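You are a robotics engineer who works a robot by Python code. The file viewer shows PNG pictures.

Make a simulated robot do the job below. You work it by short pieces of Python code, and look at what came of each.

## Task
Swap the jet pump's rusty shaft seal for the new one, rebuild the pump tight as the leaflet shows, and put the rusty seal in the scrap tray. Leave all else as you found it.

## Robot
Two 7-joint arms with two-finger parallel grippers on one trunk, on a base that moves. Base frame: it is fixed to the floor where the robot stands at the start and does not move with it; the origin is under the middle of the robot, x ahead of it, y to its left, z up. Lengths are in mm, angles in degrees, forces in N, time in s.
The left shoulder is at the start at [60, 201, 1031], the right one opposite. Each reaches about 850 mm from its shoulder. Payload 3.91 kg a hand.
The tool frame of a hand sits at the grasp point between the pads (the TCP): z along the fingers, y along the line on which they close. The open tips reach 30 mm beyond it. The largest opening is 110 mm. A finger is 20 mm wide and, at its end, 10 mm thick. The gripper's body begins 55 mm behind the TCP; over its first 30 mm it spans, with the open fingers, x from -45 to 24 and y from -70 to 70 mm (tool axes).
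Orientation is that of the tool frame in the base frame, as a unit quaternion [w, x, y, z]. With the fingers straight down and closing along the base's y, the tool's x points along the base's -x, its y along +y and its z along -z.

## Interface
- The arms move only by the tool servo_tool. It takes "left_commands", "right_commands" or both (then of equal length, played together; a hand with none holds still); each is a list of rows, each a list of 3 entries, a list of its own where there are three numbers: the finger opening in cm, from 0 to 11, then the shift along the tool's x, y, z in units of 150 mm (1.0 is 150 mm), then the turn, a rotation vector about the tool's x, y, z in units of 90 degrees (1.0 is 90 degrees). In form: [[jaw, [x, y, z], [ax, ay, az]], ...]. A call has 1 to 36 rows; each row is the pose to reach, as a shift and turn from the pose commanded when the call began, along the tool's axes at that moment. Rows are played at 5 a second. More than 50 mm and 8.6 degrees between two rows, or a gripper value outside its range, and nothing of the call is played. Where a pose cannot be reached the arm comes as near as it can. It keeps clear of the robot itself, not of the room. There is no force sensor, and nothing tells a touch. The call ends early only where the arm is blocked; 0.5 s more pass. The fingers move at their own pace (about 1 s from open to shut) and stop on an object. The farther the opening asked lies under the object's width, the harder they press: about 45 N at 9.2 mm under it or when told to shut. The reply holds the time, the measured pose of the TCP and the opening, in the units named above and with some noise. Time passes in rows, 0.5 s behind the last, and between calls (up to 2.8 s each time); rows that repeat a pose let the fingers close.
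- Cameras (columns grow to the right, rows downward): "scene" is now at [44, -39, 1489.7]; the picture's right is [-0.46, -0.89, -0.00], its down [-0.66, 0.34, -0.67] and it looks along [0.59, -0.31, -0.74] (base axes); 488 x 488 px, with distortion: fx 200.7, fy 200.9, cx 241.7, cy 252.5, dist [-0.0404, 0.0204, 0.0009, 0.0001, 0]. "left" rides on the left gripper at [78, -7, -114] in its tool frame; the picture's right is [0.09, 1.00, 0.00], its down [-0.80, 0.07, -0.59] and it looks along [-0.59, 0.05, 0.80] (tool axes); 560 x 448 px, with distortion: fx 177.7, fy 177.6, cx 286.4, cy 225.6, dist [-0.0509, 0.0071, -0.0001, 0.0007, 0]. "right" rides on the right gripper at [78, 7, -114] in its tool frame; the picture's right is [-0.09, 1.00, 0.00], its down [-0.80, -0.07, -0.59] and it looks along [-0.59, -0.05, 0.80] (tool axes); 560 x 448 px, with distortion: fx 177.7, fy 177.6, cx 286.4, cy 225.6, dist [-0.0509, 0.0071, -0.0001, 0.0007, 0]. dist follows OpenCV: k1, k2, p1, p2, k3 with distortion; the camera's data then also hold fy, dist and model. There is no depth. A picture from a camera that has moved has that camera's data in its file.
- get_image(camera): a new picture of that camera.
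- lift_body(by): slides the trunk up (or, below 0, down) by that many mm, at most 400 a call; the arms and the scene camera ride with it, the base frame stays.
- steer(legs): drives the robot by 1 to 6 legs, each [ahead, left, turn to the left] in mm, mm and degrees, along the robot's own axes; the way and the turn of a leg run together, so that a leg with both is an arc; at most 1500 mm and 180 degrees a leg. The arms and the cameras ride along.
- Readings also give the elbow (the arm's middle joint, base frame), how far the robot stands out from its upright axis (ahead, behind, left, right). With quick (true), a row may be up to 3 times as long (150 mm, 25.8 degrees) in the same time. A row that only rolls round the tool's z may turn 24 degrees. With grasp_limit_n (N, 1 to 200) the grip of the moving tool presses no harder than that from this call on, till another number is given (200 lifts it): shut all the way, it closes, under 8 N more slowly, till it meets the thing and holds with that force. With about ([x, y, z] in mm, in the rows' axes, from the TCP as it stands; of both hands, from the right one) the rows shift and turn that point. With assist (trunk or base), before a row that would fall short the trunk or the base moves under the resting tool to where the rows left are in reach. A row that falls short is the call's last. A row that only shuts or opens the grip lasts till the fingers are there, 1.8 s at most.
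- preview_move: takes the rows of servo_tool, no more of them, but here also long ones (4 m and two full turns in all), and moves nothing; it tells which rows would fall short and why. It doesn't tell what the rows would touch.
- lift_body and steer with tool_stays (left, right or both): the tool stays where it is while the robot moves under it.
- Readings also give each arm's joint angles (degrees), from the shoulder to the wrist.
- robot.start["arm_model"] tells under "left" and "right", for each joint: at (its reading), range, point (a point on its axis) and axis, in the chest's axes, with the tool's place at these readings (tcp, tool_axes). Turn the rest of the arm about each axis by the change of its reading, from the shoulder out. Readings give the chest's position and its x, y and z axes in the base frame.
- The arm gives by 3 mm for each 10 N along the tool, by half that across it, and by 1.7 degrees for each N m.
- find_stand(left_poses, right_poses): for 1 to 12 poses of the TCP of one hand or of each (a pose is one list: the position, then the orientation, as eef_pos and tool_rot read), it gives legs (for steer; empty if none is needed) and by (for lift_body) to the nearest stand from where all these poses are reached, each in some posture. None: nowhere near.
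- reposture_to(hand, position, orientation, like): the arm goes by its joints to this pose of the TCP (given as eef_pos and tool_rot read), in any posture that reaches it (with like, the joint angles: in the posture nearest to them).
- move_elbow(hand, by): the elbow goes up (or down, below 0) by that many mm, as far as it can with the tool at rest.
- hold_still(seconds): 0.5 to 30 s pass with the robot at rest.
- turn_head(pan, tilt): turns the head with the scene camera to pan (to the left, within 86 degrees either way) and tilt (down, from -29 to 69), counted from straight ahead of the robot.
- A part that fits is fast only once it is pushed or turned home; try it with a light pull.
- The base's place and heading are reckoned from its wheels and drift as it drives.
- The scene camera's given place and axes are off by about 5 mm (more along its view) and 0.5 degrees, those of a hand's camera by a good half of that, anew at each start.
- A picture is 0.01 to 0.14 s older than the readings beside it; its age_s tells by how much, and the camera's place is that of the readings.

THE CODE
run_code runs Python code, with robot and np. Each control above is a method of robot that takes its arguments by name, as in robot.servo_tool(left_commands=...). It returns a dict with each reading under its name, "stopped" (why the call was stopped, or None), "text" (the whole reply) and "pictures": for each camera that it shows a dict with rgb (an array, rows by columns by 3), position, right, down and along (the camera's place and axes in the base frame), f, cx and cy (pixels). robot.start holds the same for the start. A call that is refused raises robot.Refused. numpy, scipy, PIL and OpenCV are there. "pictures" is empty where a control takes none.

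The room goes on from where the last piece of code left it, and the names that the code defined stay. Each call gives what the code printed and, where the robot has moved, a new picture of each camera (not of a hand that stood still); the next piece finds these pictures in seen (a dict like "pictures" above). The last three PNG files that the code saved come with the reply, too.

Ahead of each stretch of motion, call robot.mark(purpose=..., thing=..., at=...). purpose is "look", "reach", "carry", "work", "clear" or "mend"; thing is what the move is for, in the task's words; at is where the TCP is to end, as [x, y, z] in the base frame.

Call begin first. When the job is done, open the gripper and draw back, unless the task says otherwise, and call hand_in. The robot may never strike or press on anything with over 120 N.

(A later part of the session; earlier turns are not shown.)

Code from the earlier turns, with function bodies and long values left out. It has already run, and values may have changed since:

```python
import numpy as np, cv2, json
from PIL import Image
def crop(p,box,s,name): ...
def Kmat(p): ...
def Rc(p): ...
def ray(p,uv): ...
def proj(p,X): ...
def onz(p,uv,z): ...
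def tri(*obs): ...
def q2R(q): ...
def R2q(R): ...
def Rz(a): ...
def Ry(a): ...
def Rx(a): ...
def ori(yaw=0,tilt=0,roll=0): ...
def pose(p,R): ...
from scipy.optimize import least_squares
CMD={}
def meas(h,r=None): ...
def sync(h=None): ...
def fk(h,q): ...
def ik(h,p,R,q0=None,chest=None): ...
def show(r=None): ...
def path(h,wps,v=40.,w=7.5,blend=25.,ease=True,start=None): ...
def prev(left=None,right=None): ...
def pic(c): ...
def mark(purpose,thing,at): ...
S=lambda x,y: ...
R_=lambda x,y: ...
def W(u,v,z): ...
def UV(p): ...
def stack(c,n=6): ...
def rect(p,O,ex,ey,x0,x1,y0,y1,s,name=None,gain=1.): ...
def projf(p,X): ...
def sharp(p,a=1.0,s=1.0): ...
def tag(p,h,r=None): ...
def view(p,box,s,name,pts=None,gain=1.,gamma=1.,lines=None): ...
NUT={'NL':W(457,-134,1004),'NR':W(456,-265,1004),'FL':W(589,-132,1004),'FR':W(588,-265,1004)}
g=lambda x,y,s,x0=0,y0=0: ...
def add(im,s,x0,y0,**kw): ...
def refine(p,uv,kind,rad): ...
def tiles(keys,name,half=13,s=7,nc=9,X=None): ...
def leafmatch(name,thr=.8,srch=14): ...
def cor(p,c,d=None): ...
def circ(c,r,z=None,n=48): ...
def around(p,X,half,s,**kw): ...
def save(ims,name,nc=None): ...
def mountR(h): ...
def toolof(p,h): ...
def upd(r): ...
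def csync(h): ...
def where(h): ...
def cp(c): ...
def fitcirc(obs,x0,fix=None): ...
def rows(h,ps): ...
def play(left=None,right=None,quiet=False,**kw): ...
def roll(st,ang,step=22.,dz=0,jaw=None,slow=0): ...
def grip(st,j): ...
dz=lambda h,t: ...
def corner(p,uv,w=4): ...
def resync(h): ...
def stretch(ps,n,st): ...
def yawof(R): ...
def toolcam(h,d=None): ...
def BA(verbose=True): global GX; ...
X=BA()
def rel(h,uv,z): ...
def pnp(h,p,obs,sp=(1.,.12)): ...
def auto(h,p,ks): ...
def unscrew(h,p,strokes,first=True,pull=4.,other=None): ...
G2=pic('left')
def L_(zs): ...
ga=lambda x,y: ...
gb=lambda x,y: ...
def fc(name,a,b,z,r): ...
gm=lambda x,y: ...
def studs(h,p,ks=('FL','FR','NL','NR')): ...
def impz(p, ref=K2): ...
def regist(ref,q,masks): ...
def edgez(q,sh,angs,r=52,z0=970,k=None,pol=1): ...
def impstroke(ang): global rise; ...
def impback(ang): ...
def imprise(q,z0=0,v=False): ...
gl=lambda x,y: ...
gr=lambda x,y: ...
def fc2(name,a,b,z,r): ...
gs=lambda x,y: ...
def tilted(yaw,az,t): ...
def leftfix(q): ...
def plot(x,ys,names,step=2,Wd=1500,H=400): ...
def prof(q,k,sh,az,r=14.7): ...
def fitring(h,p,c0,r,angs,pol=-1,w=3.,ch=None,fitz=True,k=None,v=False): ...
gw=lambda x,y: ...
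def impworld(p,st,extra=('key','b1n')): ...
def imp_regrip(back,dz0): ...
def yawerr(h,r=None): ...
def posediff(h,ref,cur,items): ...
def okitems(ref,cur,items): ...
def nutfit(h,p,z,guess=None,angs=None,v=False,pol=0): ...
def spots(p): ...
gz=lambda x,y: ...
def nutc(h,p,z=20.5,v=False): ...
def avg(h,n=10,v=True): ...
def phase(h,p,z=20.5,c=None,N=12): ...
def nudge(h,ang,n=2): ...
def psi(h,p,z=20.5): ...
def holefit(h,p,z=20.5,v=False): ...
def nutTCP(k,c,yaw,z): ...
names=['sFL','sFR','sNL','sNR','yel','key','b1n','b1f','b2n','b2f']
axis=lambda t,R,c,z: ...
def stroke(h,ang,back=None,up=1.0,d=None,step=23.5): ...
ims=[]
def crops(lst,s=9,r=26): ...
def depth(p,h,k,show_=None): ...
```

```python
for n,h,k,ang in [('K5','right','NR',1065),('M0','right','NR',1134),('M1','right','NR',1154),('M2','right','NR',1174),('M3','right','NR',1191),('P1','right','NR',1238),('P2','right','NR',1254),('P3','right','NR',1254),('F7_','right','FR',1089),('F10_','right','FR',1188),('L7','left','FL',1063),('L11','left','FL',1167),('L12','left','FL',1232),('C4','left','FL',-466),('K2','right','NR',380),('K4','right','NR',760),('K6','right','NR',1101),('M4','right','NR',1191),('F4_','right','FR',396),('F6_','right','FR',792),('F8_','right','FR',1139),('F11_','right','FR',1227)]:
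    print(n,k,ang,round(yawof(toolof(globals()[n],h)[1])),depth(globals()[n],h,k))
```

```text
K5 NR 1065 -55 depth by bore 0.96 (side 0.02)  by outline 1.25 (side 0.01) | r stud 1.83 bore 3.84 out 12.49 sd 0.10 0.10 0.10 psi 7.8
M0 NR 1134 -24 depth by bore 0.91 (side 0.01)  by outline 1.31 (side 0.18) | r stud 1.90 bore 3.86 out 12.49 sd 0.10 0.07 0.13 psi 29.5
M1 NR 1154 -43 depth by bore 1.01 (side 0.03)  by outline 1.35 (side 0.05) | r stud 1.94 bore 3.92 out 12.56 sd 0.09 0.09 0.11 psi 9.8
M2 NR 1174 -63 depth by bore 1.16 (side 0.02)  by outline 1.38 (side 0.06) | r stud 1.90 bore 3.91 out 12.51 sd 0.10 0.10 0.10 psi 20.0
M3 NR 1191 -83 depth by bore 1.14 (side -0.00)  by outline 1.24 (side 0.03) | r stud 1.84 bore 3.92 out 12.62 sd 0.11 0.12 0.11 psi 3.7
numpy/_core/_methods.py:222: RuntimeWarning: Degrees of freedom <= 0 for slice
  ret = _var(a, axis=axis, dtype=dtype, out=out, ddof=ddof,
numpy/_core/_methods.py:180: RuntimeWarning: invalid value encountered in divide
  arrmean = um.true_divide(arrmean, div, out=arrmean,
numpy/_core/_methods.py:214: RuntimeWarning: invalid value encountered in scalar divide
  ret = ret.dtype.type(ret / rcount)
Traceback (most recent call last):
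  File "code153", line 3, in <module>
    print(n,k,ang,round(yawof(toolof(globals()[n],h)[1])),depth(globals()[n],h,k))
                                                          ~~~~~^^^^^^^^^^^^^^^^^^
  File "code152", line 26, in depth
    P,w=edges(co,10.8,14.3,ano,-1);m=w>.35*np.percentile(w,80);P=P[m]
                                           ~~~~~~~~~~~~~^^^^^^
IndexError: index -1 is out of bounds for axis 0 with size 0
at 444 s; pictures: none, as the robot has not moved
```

```python
_refine=refine
def depth2(p,h,k):
    global refine
    u=projf(toolcam(h),nutfit(h,p,20.5))[0]
    refine=lambda *a,**kw:u
    try: return depth(p,h,k)
    except Exception as e: return 'fail'
    finally: refine=_refine
for n,h,k,ang in [('K5','right','NR',1065),('M0','right','NR',1134),('M1','right','NR',1154),('M2','right','NR',1174),('M3','right','NR',1191),('P1','right','NR',1238),('P2','right','NR',1254),('P3','right','NR',1254),('F7_','right','FR',1089),('F10_','right','FR',1188),('L7','left','FL',1063),('L11','left','FL',1167),('L12','left','FL',1232),('C4','left','FL',-466),('K2','right','NR',380),('K4','right','NR',760),('K6','right','NR',1101),('M4','right','NR',1191),('F4_','right','FR',396),('F6_','right','FR',792),('F8_','right','FR',1139),('F11_','right','FR',1227)]:
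    print(n,k,ang,round(yawof(toolof(globals()[n],h)[1])),depth2(globals()[n],h,k))
```

```text
K5 NR 1065 -55 depth by bore 0.95 (side 0.01)  by outline 1.24 (side 0.01) | r stud 1.83 bore 3.84 out 12.49 sd 0.10 0.10 0.10 psi 7.8
M0 NR 1134 -24 depth by bore 0.91 (side 0.01)  by outline 1.30 (side 0.18) | r stud 1.90 bore 3.86 out 12.49 sd 0.10 0.08 0.13 psi 29.5
M1 NR 1154 -43 depth by bore 1.01 (side 0.03)  by outline 1.34 (side 0.05) | r stud 1.93 bore 3.92 out 12.56 sd 0.08 0.09 0.11 psi 9.8
M2 NR 1174 -63 depth by bore 1.15 (side 0.03)  by outline 1.37 (side 0.06) | r stud 1.90 bore 3.91 out 12.51 sd 0.10 0.10 0.10 psi 20.0
M3 NR 1191 -83 depth by bore 1.14 (side -0.01)  by outline 1.23 (side 0.02) | r stud 1.84 bore 3.92 out 12.62 sd 0.11 0.12 0.11 psi 3.7
P1 NR 1238 -25 depth by bore 0.93 (side 0.01)  by outline 1.31 (side 0.18) | r stud 1.85 bore 3.90 out 12.34 sd 0.10 0.10 0.20 psi 16.3
P2 NR 1254 -48 depth by bore 0.93 (side 0.03)  by outline 1.38 (side -0.00) | r stud 1.89 bore 3.83 out 12.51 sd 0.07 0.07 0.10 psi 0.5
P3 NR 1254 -48 depth by bore 0.96 (side 0.03)  by outline 1.37 (side -0.04) | r stud 1.93 bore 3.87 out 12.45 sd 0.07 0.07 0.11 psi 0.0
F7_ FR 1089 -49 depth by bore 1.03 (side 0.03)  by outline 1.41 (side 0.06) | r stud 1.90 bore 3.89 out 12.61 sd 0.08 0.07 0.15 psi 19.7
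F10_ FR 1188 -53 depth by bore 0.72 (side -0.02)  by outline 1.26 (side 0.02) | r stud 1.82 bore 3.79 out 12.52 sd 0.07 0.08 0.10 psi 12.4
L7 FL 1063 -93 depth by bore 0.97 (side 0.02)  by outline 1.61 (side -0.02) | r stud 1.77 bore 3.92 out 12.52 sd 0.04 0.17 0.12 psi 28.5
L11 FL 1167 -27 depth by bore 0.77 (side -0.04)  by outline 1.08 (side -0.11) | r stud 1.77 bore 3.73 out 12.37 sd 0.07 0.07 0.22 psi 15.8
L12 FL 1232 -92 depth by bore 0.67 (side -0.04)  by outline 1.21 (side 0.05) | r stud 1.86 bore 3.92 out 12.59 sd 0.07 0.09 0.13 psi 8.4
C4 FL -466 -80 depth by bore 1.34 (side 0.12)  by outline 2.22 (side 0.11) | r stud 1.80 bore 4.00 out 12.82 sd 0.09 0.17 0.12 psi 17.4
K2 NR 380 -110 depth by bore 1.43 (side 0.15)  by outline 0.86 (side -0.02) | r stud 1.69 bore 3.64 out 12.35 sd 0.07 0.52 0.15 psi 27.1
K4 NR 760 -110 depth by bore 1.04 (side -0.04)  by outline 0.08 (side -0.04) | r stud 1.81 bore 3.67 out 12.15 sd 0.08 0.13 0.20 psi 13.2
K6 NR 1101 -91 depth by bore 1.01 (side 0.08)  by outline 0.75 (side 0.20) | r stud 1.75 bore 3.80 out 12.67 sd 0.10 0.12 0.21 psi 2.6
M4 NR 1191 -96 depth by bore 1.24 (side 0.04)  by outline 0.65 (side 0.23) | r stud 1.80 bore 3.87 out 12.62 sd 0.06 0.08 0.25 psi 2.5
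F4_ FR 396 -112 depth by bore 1.95 (side 0.18)  by outline 1.19 (side -0.19) | r stud 1.72 bore 3.79 out 12.51 sd 0.20 0.15 0.18 psi 21.6
F6_ FR 792 -112 depth by bore 1.14 (side -0.03)  by outline 0.89 (side -0.42) | r stud 1.64 bore 3.67 out 12.53 sd 0.06 0.07 0.22 psi 23.8
F8_ FR 1139 -99 depth by bore 1.20 (side 0.04)  by outline 0.84 (side 0.25) | r stud 1.84 bore 3.91 out 12.79 sd 0.07 0.08 0.19 psi 29.3
F11_ FR 1227 -97 depth by bore 1.07 (side 0.05)  by outline 0.78 (side 0.20) | r stud 1.78 bore 3.87 out 12.60 sd 0.17 0.10 0.16 psi 2.7
at 444 s; pictures: none, as the robot has not moved
```

```python
cL=(-0.4,0.3)
OFFL2=np.array([0.9,-1.2,-1.8])
tL=nutTCP('NL',cL,188,1042)-OFFL2
pl0=CMD['left'][0]
aL=path('left',[(pl0+[0,2,75],ori(68),0),([442,105,1035],ori(125),0),([466,-28,1072],ori(174),0),(tL,ori(188),0)],v=[38,46,42,20],w=8.1,blend=30)
st=CMD['right'];s1=(st[0],st[1],42)
aR=[s1]+path('right',[(st[0]+[0,-3,45],ori(-90),42),([540,-330,1090],ori(-45),42),([470,-420,1070],ori(-10),42)],v=[30,40,40],w=8.0,blend=35,start=s1)
aL2=[tuple(CMD['left'])]+aL
print(len(aL2),len(aR))
aR2=aR+[aR[-1]]*(len(aL2)-len(aR))
for x,y in zip(aL2,aR2): print(x[0].round(),round(yawof(x[1])),y[0].round(),round(yawof(y[1])),round(np.linalg.norm(x[0]-y[0])))
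txt=robot.preview_move(left_commands=rows('left',aL2),right_commands=rows('right',aR2))['text'];print(txt)
if txt.startswith('every row'):
    mark('carry','knurled nut to the near-left stud',tL+OFFL2)
    play(left=aL2,right=aR2)
    G1_=pic('left');view(cor(G1_,'left'),(0,0,560,260),3,'l.png',pts=[X[k] for k in names if k in X])
```

```text
19 14
[438. 120. 754.] 55 [ 621. -158. 1022.] -98 427
[438. 120. 775.] 59 [ 621. -159. 1037.] -95 425
[438. 121. 813.] 65 [ 618. -166. 1061.] -90 421
[438. 121. 845.] 72 [ 607. -189. 1070.] -82 419
[439. 118. 875.] 81 [ 593. -218. 1074.] -75 421
[439. 116. 904.] 89 [ 580. -247. 1078.] -67 426
[440. 113. 933.] 97 [ 566. -276. 1082.] -59 436
[440. 111. 962.] 105 [ 552. -304. 1086.] -52 448
[441. 109. 991.] 113 [ 538. -331. 1088.] -44 460
[ 442.  106. 1019.] 121 [ 523. -352. 1085.] -36 470
[ 444.   95. 1038.] 129 [ 508. -372. 1081.] -29 473
[ 448.   73. 1044.] 137 [ 492. -391. 1076.] -21 468
[ 452.   51. 1050.] 145 [ 477. -411. 1072.] -13 464
[ 456.   29. 1056.] 153 [ 470. -420. 1070.] -10 450
[ 460.    8. 1062.] 161 [ 470. -420. 1070.] -10 428
[ 464.  -14. 1068.] 169 [ 470. -420. 1070.] -10 406
[ 467.  -32. 1065.] 177 [ 470. -420. 1070.] -10 388
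[ 469.  -45. 1051.] -175 [ 470. -420. 1070.] -10 376
[ 470.  -50. 1044.] -172 [ 470. -420. 1070.] -10 371
every row is in reach
t 449.1 stopped None base [158.8, -238.6, 9.8] chest z 1100.2
  left [ 471.8  -50.7 1043.8] w 25.6 err [ 2.  -0.6  0. ] [-0.3 -0.  -0.2] q [-84.9, 56.4, -93.6, 120.2, 40.6, 66.7, 151.1]
  right [ 470.6 -421.6 1071.7] w 42.0 err [ 0.6 -1.6  1.7] [-0.  -0.1  0. ] q [-44.7, -11.2, -32.6, 129.1, -27.9, 67.7, 45.3]
at 449 s; pictures: scene, right, left, l.png
```

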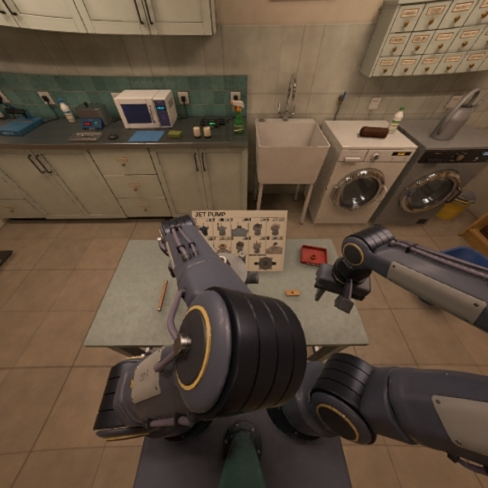

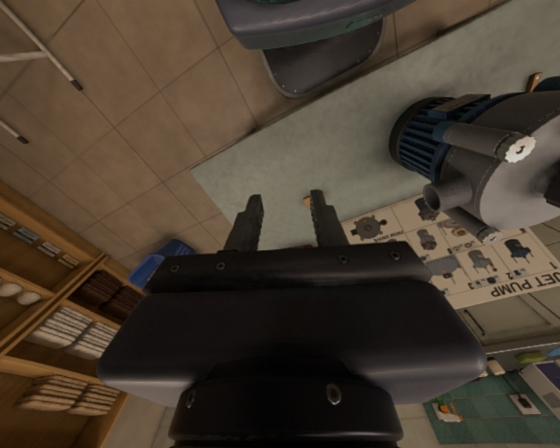

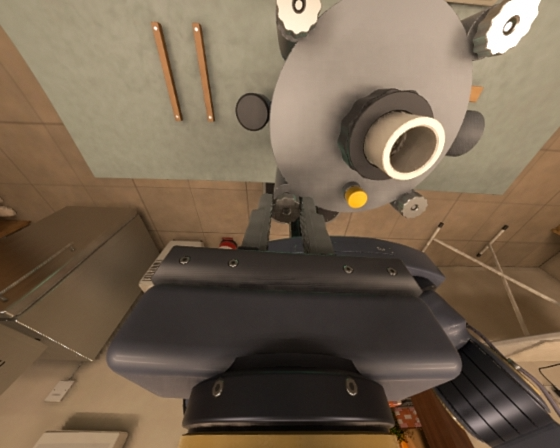

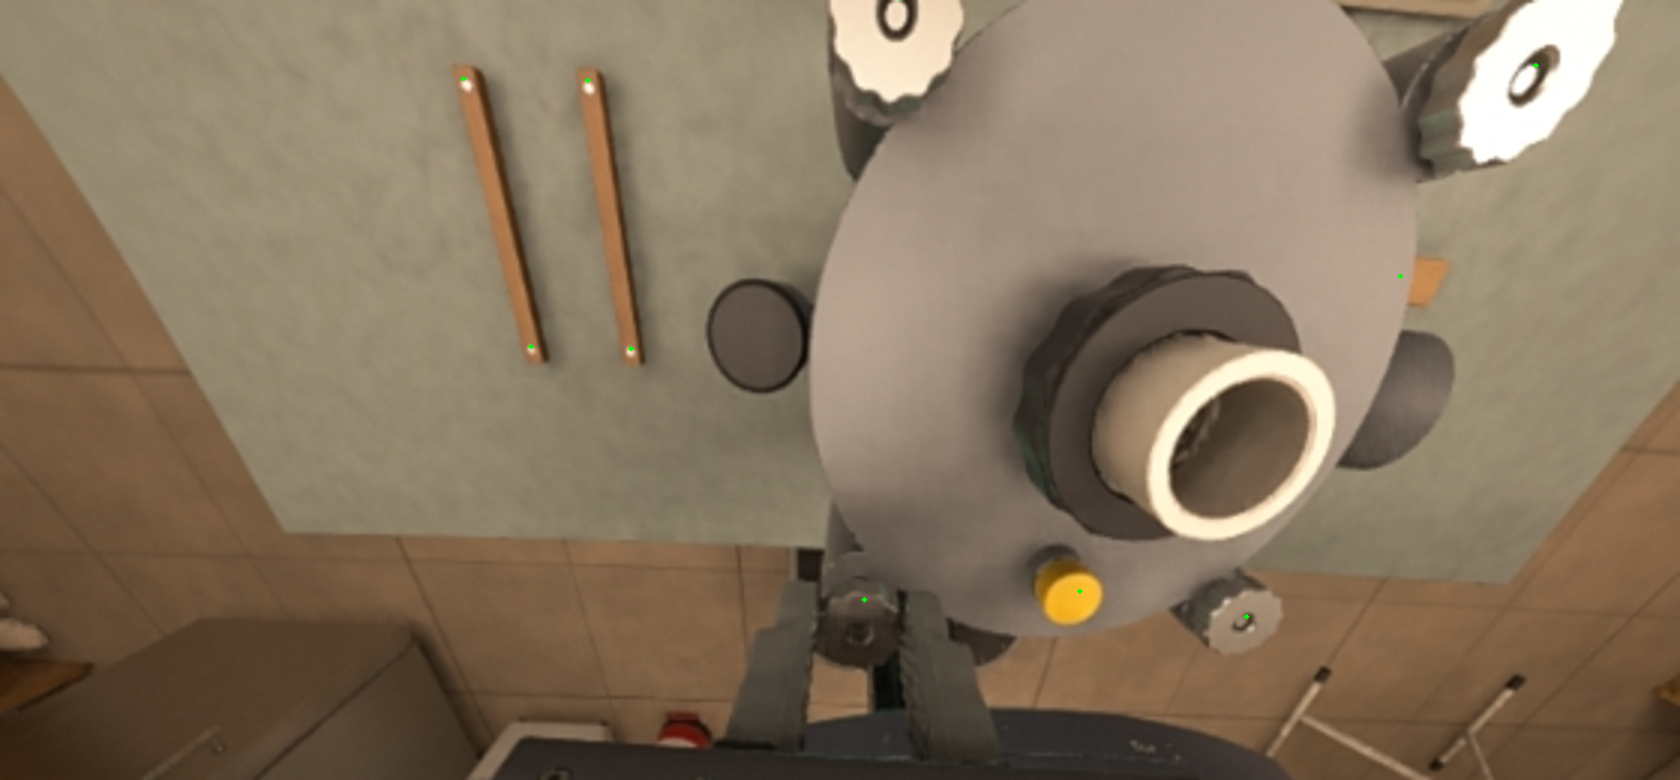

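```python
G1_=pic('left');where('left')
obs=[(np.r_[X['sFL'][:2],1002.6],refine(G1_,(298.3,4.4),'spot',4)),(np.r_[X['sFR'][:2],1002.6],refine(G1_,(507.6,26.3),'spot',4.5)),(np.r_[X['sNR'][:2],1002.6],refine(G1_,(413.4,206.4),'spot',2))]+auto('left',G1_,['b1f','b2f','b1n','b2n'])
print(obs)
qL,tl,Rl=pnp('left',G1_,obs,sp=(2.,.2))
c=np.array([-0.4,0.3,20.2])
print('nut bottom at',tl+Rl@(c+[0,0,12]),'stud',X['sNL'],fitring('left',G1_,c,12.4,[a for a in range(0,360,10) if min(abs(a-90),abs(a-270))>35],w=2,fitz=False,pol=0))
a=view(qL,(260,150,320,230),10,None,pts=[X['sNL']],gamma=.7,lines=[circ(np.r_[NUT['NL'][:2],z],r) for z,r in((992,13),(900,13))]+[circ(tl+Rl@c,12.8)])
b=view(qL,(385,165,445,245),10,None,pts=[X['sNR']],gamma=.8)
c_=view(qL,(480,0,540,80),10,None,pts=[X['sFR']],gamma=1)
save([a,b,c_],'k.png')
```

```text
at left [ 470.24  -49.55 1043.79] off cmd [ 0.41  0.59 -0.01] [-0.35  0.21 -0.26]
[(array([ 599.46,  -28.85, 1002.6 ]), array([298.58,   5.52])), (array([ 622.27, -158.21, 1002.6 ]), array([507.28,  26.76])), (array([ 493.1 , -181.06, 1002.6 ]), array([413.13, 206.56])), ('b1f', array([195.88,  28.89])), ('b2f', array([155.09,  27.81])), ('b1n', array([209.57, 116.88])), ('b2n', array([176.66, 116.16]))]
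pnp left [ 472.51  -49.56 1043.96] off cmd [2.68 0.58 0.16] [-0.27  0.19 -0.28] res [-0.  -0.3 -0.2  0.2  0.4  0.1 -0.1 -0.5 -0.4  0.1  0.6  0.2  0.4  0.2]
nut bottom at [ 472.05  -50.07 1011.76] stud [ 470.37  -51.7  1003.  ] [-0.28 -0.21 20.2 ]
at 449 s; pictures: k.png
```

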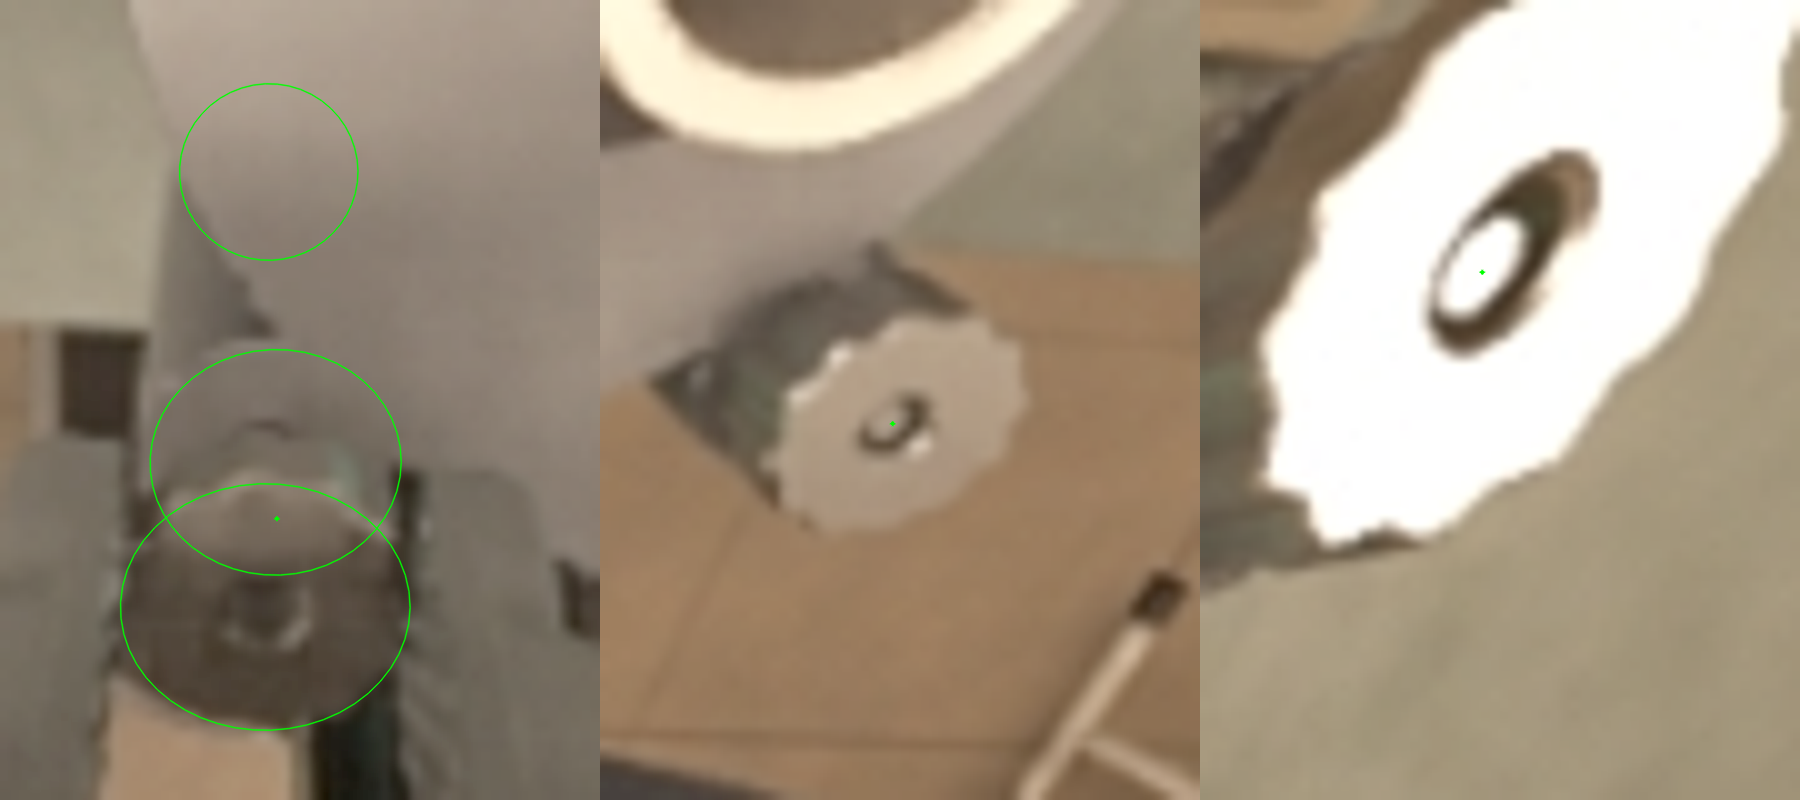

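```python
pl0,Rl0,_=CMD['left'];d=np.array([-1.2,-1.2,0])
aL=[(pl0+d+[0,0,-z],Rl0,0) for z in(3.5,9,14.5,18.3)]
mark('carry','knurled nut onto the near-left stud',[470.8,-51.4,1027])
play(left=aL)
G2_=pic('left');where('left')
q=cor(G2_,'left')
obs=auto('left',G2_,['b1f','b2f','b1n','b2n'])+[(np.r_[X['sNR'][:2],1002.6],refine(G2_,projf(q,X['sNR'])[0]+[-1,1],'spot',2))]
qL,tl,Rl=pnp('left',G2_,obs,sp=(2.,.2))
save([view(G2_,(246,170,326,240),8,None,gamma=.7),view(G2,(246,170,326,240),8,None,gamma=.7)],'k.png')
```

```text
t 450.1 stopped None base [158.8, -238.5, 9.8] chest z 1100.4
  left [ 469.4  -51.9 1026.6] w 25.6 err [ 0.8 -0.6  1.1] [-0.1 -0.   0. ] q [-83.8, 57.2, -91.2, 121.9, 42.6, 63.9, 150.1]
  right [ 470.4 -421.6 1071.9] w 42.0 err [ 0.4 -1.6  1.9] [-0.  -0.1  0. ] q [-44.7, -11.2, -32.6, 129.1, -27.9, 67.6, 45.3]
at left [ 469.47  -51.   1027.46] off cmd [0.84 0.35 1.96] [-0.16  0.01 -0.16]
pnp left [ 470.11  -51.64 1027.36] off cmd [ 1.48 -0.29  1.86] [-0.11 -0.08  0.03] res [ 0.1 -0.3 -0.2  0.1  0.2  0.2  0.   0.2 -0.  -0.1]
at 450 s; pictures: scene, left, k.png
```

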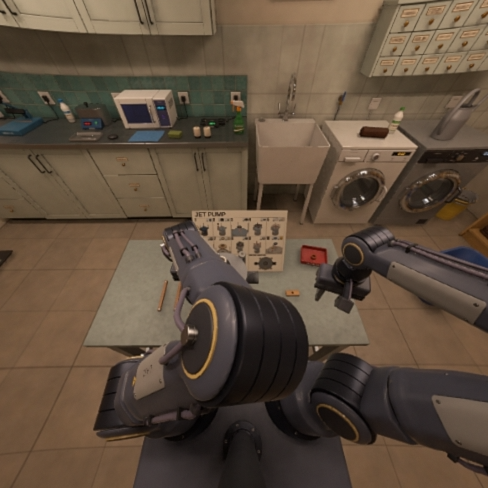

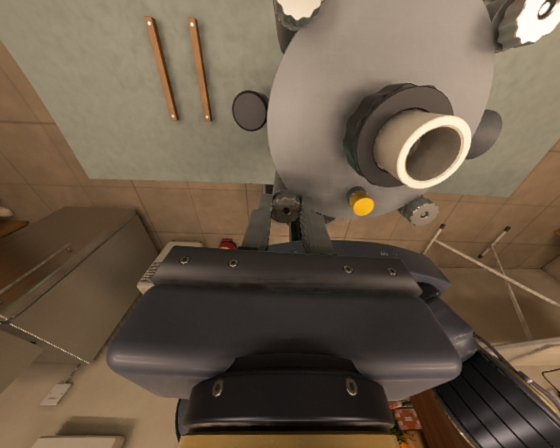

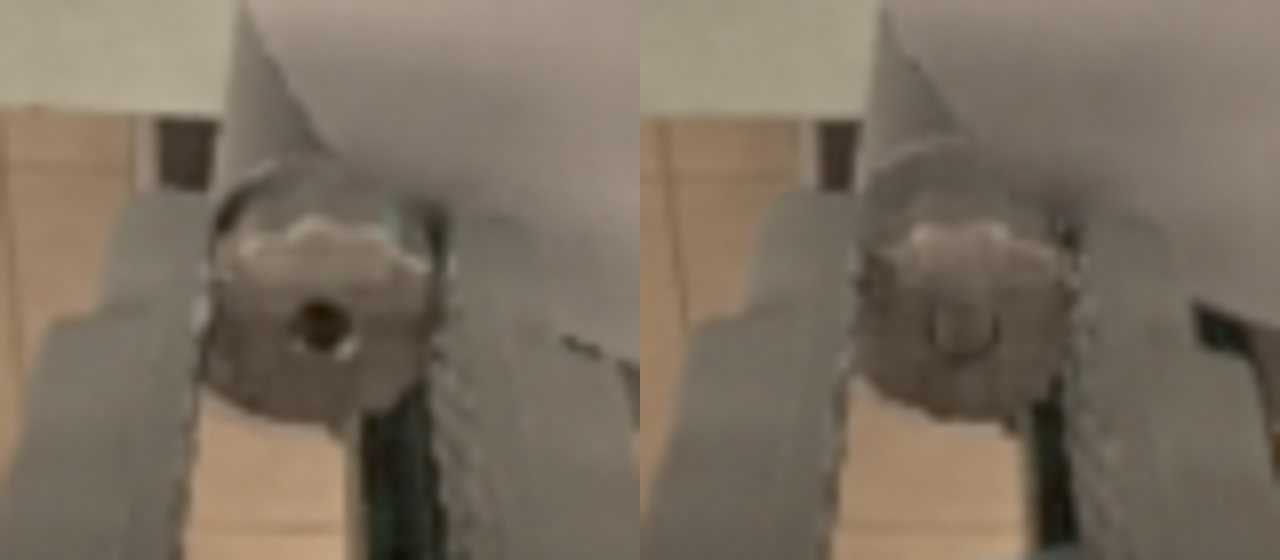

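```python
for ang in(400,392,386):
    a=roll(CMD['left'],-ang,step=23.5,slow=2,dz=-0.2)
    txt=robot.preview_move(left_commands=rows('left',a))['text'];print(ang,txt)
    if txt.startswith('every row'): break
A1_=ang
mark('work','near-left knurled nut',[470.6,-51.6,1026])
play(left=a)
G3_=pic('left');where('left');print(yawerr('left'))
save([view(G2_,(246,170,326,240),8,None,gamma=.7),view(G3_,(246,170,326,240),8,None,gamma=.7)],'k.png')
```

```text
400 every row is in reach
t 454.8 stopped None base [158.8, -238.6, 9.8] chest z 1102.8
  left [ 469.8  -50.9 1026.1] w 25.6 err [1.2 0.4 0.8] [-0.4 -0.2  0.1] q [11.3, 18.6, 38.5, 122.2, -34.9, 57.9, -172.6]
  right [ 470.3 -419.2 1072.6] w 42.0 err [0.3 0.8 2.6] [-0.1 -0.1  0. ] q [-47.3, -11.3, -34.8, 129.2, -28.3, 67.7, 45.9]
at left [ 469.53  -50.79 1025.4 ] off cmd [0.9  0.55 0.1 ] [-0.33 -0.08 -0.02]
[ 0.06 -0.02]
at 455 s; pictures: scene, left, k.png
```

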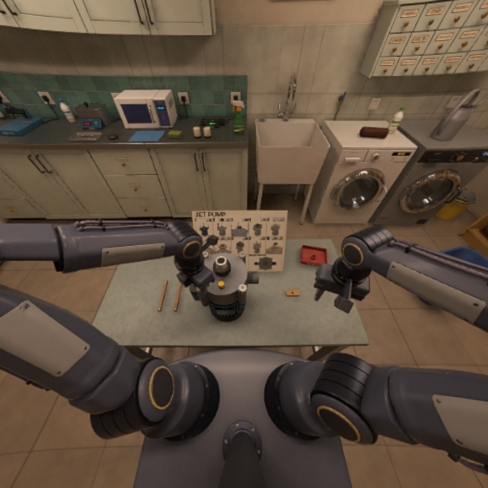

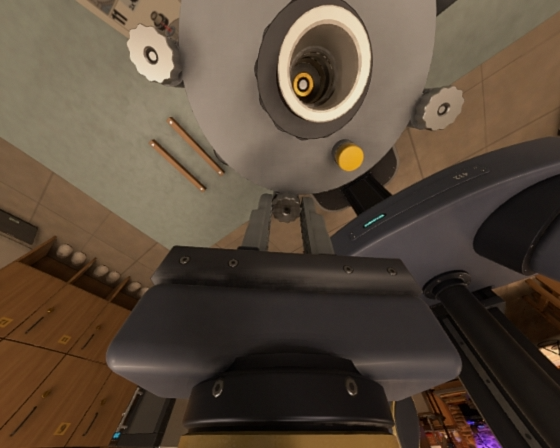

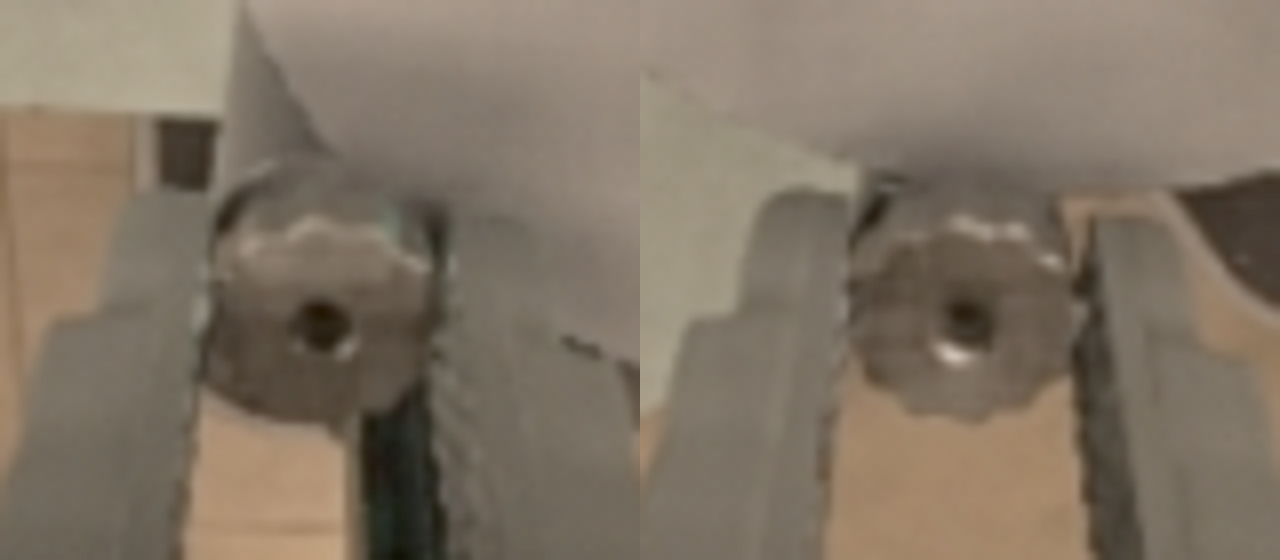

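```python
st=CMD['left'];p=st[0]+[0.2,-0.2,1.2];R=st[1]
for ang in(412,406,400):
    a=[(st[0],R,36),(p,R,36)];a+=roll(a[-1],ang,step=23.8)
    txt=robot.preview_move(left_commands=rows('left',a))['text'];print(ang,txt)
    if txt.startswith('every row'): break
A2_=ang
play(left=a)
G4_=pic('left');where('left');print(nutfit('left',G4_,20.5))
print('NR',depth(G3_,'left','NR'));print('FL',depth(G3_,'left','FL'))
save([view(G3_,(246,170,326,240),8,None,gamma=.7),view(G4_,(246,170,326,240),8,None,gamma=.7)],'k.png')
```

```text
Traceback (most recent call last):
  File "code159", line 5, in <module>
    txt=robot.preview_move(left_commands=rows('left',a))['text'];print(ang,txt)
        ~~~~~~~~~~~~~~~~~~^^^^^^^^^^^^^^^^^^^^^^^^^^^^^^
Refused: -4.577778 is not a number from -4.44444 to 4.44444
at 455 s; pictures: none, as the robot has not moved
```

```python
a=[(st[0],R,36),(p,R,36)];a+=roll(a[-1],399,step=23.8)
play(left=a)
G4_=pic('left');where('left');print(nutfit('left',G4_,20.5))
print('NR',depth(G3_,'left','NR'));print('FL',depth(G3_,'left','FL'))
print('orig FL none; orig NR none; G1 FR', )
save([view(G3_,(246,170,326,240),8,None,gamma=.7),view(G4_,(246,170,326,240),8,None,gamma=.7)],'k.png')
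```

```text
t 460.1 stopped None base [158.8, -238.6, 9.8] chest z 1100.5
  left [ 469.8  -51.3 1026.8] w 35.6 err [1.  0.2 0.3] [-0.2 -0.  -0. ] q [-79.9, 35.7, -74.1, 121.9, 18.7, 51.7, 173.1]
  right [ 470.4 -419.6 1072.5] w 42.0 err [0.4 0.4 2.5] [-0.1 -0.1  0. ] q [-47.3, -11.4, -34.7, 129.0, -28.3, 68.0, 45.9]
at left [ 470.42  -51.51 1026.39] off cmd [ 1.6   0.04 -0.11] [-0.24  0.09 -0.11]
[-1.17 -2.35 20.5 ]
NR depth by bore 0.88 (side 0.20)  by outline 1.23 (side 0.02) | r stud 1.94 bore 3.75 out 12.46 sd 0.06 0.19 0.13 psi 29.6
FL depth by bore 1.60 (side -0.03)  by outline 1.49 (side -0.01) | r stud 2.01 bore 4.03 out 12.38 sd 0.06 0.14 0.07 psi 7.5
orig FL none; orig NR none; G1 FR
at 460 s; pictures: scene, left, k.png
```

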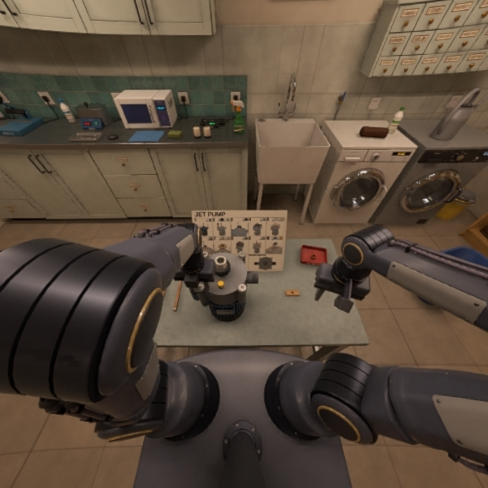

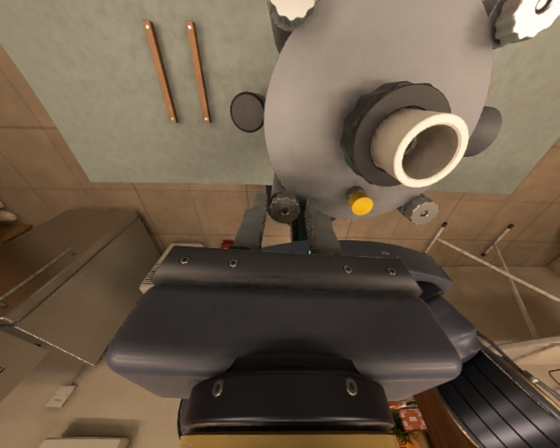

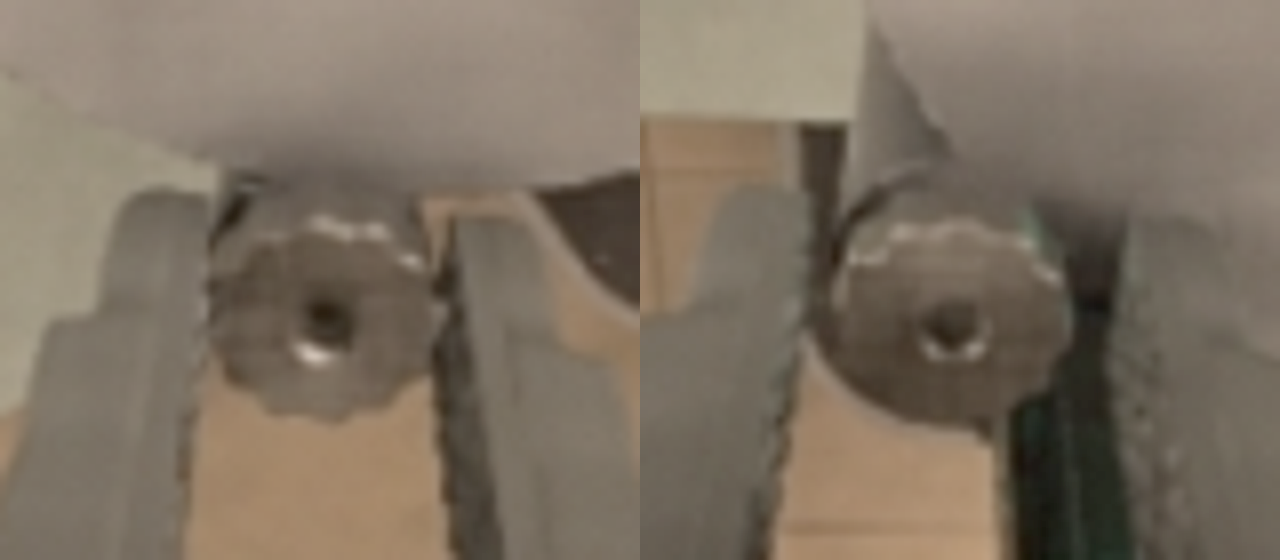

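```python
d=CMD['left'][1]@np.array([-.5,-.7,0])
G5_=stroke('left',398,398,up=0.6,d=d)
G6_=pic('left');where('left');print(nutfit('left',G6_,20.5))
save([view(G5_,(246,170,326,240),8,None,gamma=.7),view(G6_,(246,170,326,240),8,None,gamma=.7)],'k.png')
```

```text
stroke 465.3 None [ 470.7  -51.4 1024.8] w 25.7 err [ 2.45 -0.49 -0.59] yawerr [-0.32 -0.48] [8.3, 17.8, 34.9, 122.2, -33.6, 57.2, -173.3]
t 470.4 stopped None base [158.8, -238.6, 9.8] chest z 1101.9
  left [ 468.9  -50.9 1026.3] w 36.0 err [0.7 0.  0.3] [-0.3 -0.2  0.2] q [-80.2, 35.7, -74.7, 122.3, 19.2, 51.5, 172.6]
  right [ 470.4 -419.6 1072.5] w 42.0 err [0.4 0.4 2.5] [-0.1 -0.1  0. ] q [-47.3, -11.4, -34.7, 129.0, -28.3, 67.9, 45.9]
at left [ 468.53  -50.42 1025.23] off cmd [ 0.28  0.49 -0.77] [-0.49 -0.16  0.21]
[ 1.95 -0.33 20.5 ]
at 470 s; pictures: scene, k.png
```

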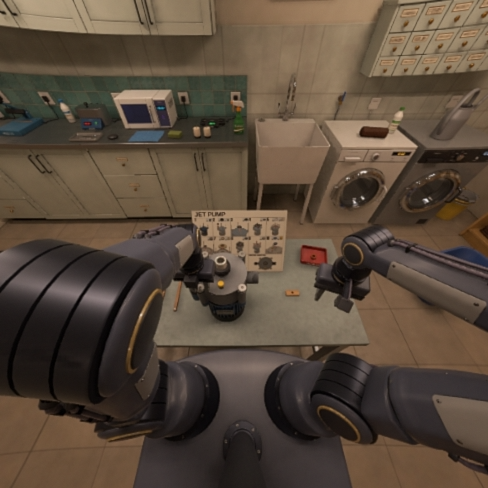

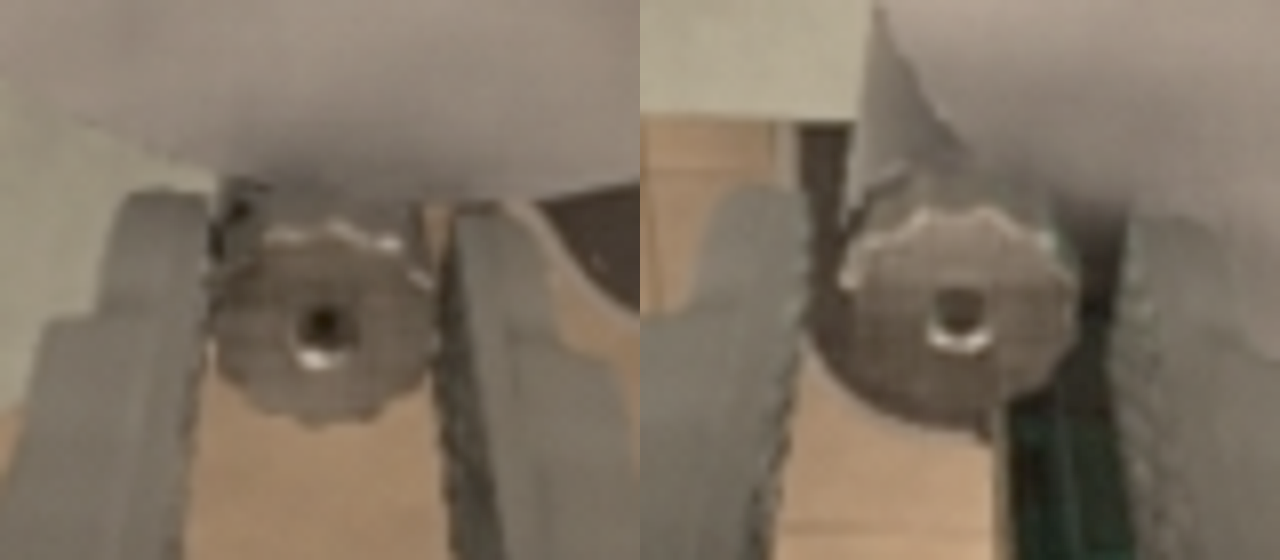

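```python
d=CMD['left'][1]@np.array([.8,-.3,0])
G7_=stroke('left',280,d=d)
print(psi('left',G7_),*holefit('left',G7_))
G8_=nudge('left',60,4);print(psi('left',G8_))
G9_=nudge('left',56,4);print(psi('left',G9_))
save([view(q,(246,170,326,240),8,None,gamma=.8) for q in(G7_,G8_,G9_)],'k.png')
```

```text
stroke 474.0 None [ 470.8  -50.2 1023.6] w 25.5 err [ 1.8   0.32 -1.62] yawerr [0.25 0.21] [-34.9, 15.8, -14.9, 122.0, -18.5, 51.6, -69.8]
(np.float64(20.6), np.float64(-92.8), np.float64(6.6), np.float64(6.9)) [  0.41  -0.02   3.74   1.97   1.12 164.98  -1.69   1.51  42.63 181.57
   0.46] 10.3
nudge 475.3 None [ 471.   -50.2 1024.1] w 23.7 err [ 2.    0.32 -0.95] yawerr [0.18 0.01] phase (np.float64(-7.6), np.float64(1.5)) yaw -153 [-25.7, 15.4, -4.3, 122.0, -22.0, 52.4, -126.4]
(np.float64(4.6), np.float64(-153.0), np.float64(-7.6), np.float64(1.5))
nudge 476.7 None [ 469.6  -51.3 1024.9] w 23.7 err [ 0.6  -0.78  0.01] yawerr [0.51 0.45] phase (np.float64(-7.0), np.float64(1.3)) yaw 151 [3.3, 17.2, 29.1, 122.0, -31.9, 56.5, -172.1]
(np.float64(8.5), np.float64(151.5), np.float64(-7.0), np.float64(1.3))
at 477 s; pictures: scene, left, k.png
```

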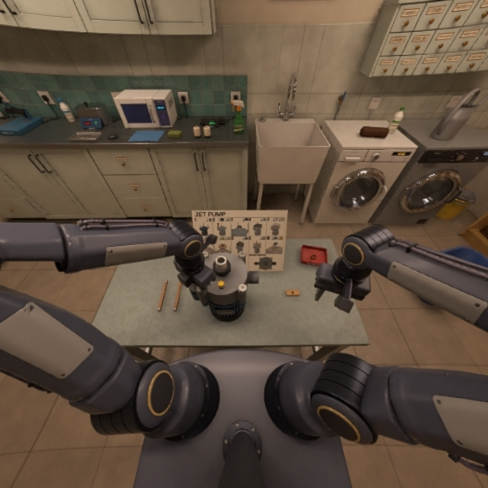

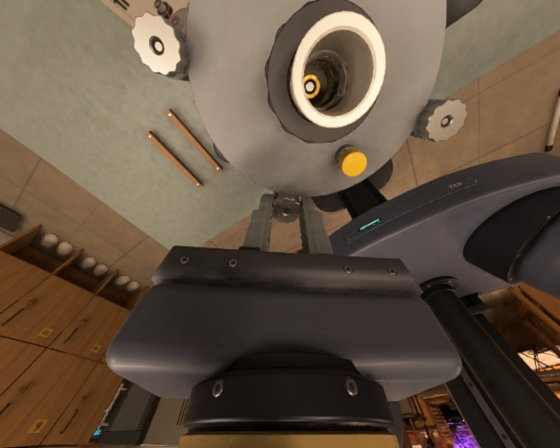

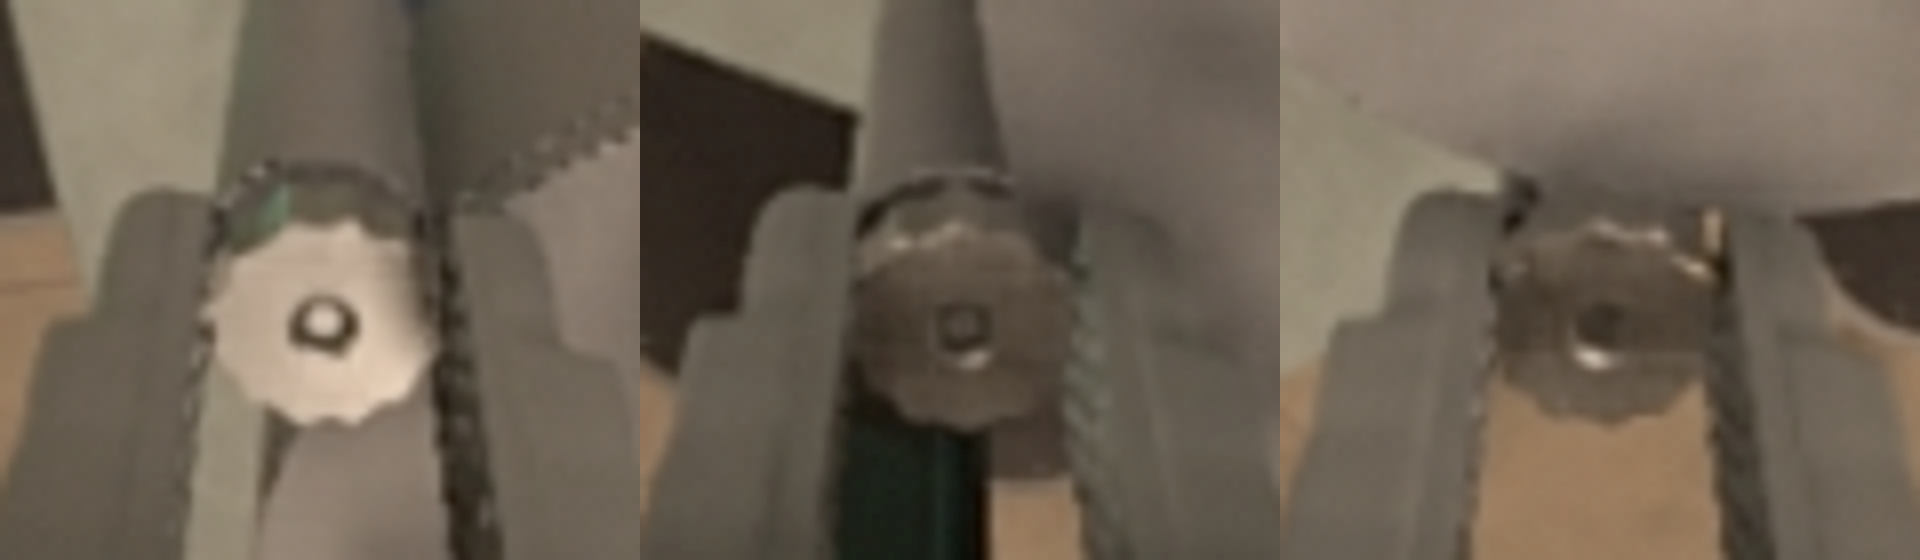

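```python
a=grip(CMD['left'],36);a+=roll(a[-1],165,step=23.8);play(left=a,quiet=True)
G10_=pic('left');e0=yawerr('left');print('free',e0,psi('left',G10_),*holefit('left',G10_),nutfit('left',G10_,20.5),meas('left')[0])
G11_=stroke('left',49,step=17);print(psi('left',G11_),*holefit('left',G11_))
save([view(q,(246,170,326,240),8,None,gamma=.8) for q in(G7_,G10_,G11_)],'k.png')
```

```text
free [-0.05  0.  ] (np.float64(9.9), np.float64(-44.0), np.float64(6.1), np.float64(12.0)) [  0.54  -0.14   3.88   1.96   1.52 201.16  -1.32  -2.24  39.68 209.31
   0.51] 6.2 [-0.5  -0.27 20.5 ] [ 470.6  -51.1 1024.7]
stroke 480.7 None [ 469.3  -50.2 1024.6] w 24.0 err [ 0.3   0.32 -0.16] yawerr [0.89 0.85] [-11.2, 15.5, 12.0, 122.0, -26.7, 54.2, -61.1]
(np.float64(21.9), np.float64(-92.2), np.float64(5.9), np.float64(6.1)) [  0.39   0.05   3.71   2.01   1.01 178.57  -1.69   1.43  52.08 192.6
   0.37] 11.8
at 481 s; pictures: scene, left, k.png
```

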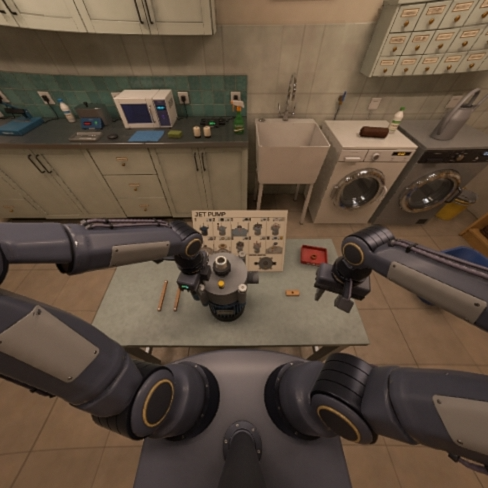

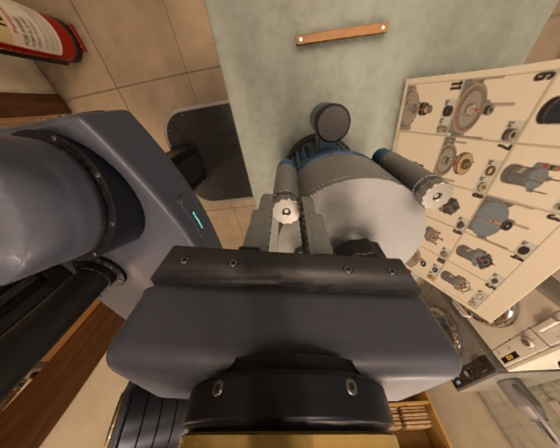

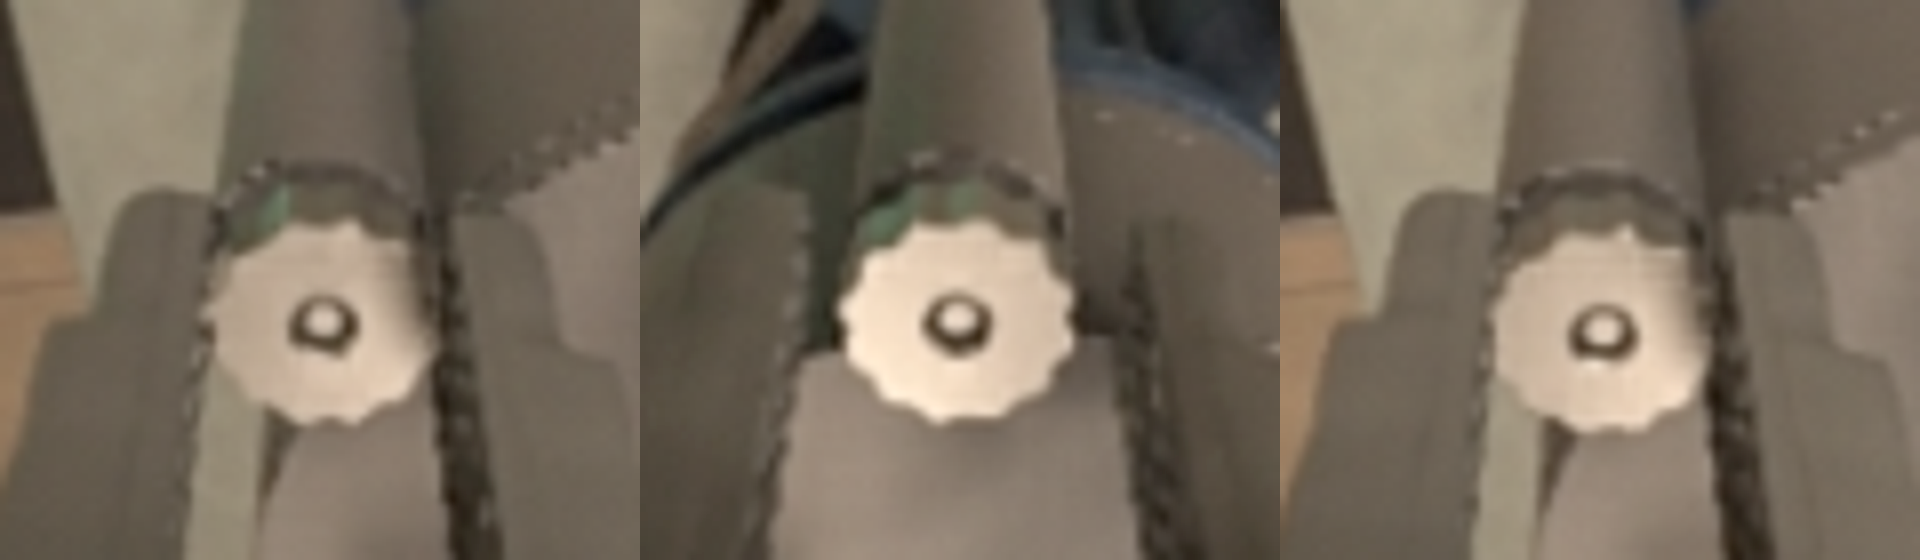

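```python
st=CMD['left'];s1=(st[0],st[1],42)
aL=[s1]+path('left',[(st[0]+[0,3,45],ori(-85),42),([450,110,1095],ori(-45),42),([420,210,1085],ori(-15),42)],v=[30,40,40],w=8.0,blend=35,start=s1)
txt=robot.preview_move(left_commands=rows('left',aL))['text'];print(txt)
if txt.startswith('every row'):
    mark('clear','jet pump',[420,210,1085])
    play(left=aL)
SF=pic('scene');LF=pic('left');RF=pic('right')
s0=robot.start['pictures']['scene']
view(SF,(80,190,380,360),5,'s.png');
```

```text
every row is in reach
t 484.2 stopped None base [158.8, -238.6, 9.8] chest z 1100.2
  left [ 421.2  211.9 1083.2] w 42.3 err [ 1.2  1.9 -1.8] [-0.2  0.1 -0.1] q [11.9, 0.4, -11.3, 107.3, -20.1, 65.6, -40.9]
  right [ 470.5 -418.9 1072.6] w 42.0 err [0.5 1.1 2.6] [-0.1 -0.1  0. ] q [-47.3, -11.5, -34.6, 129.0, -28.3, 68.1, 45.9]
at 484 s; pictures: scene, left, s.png
```

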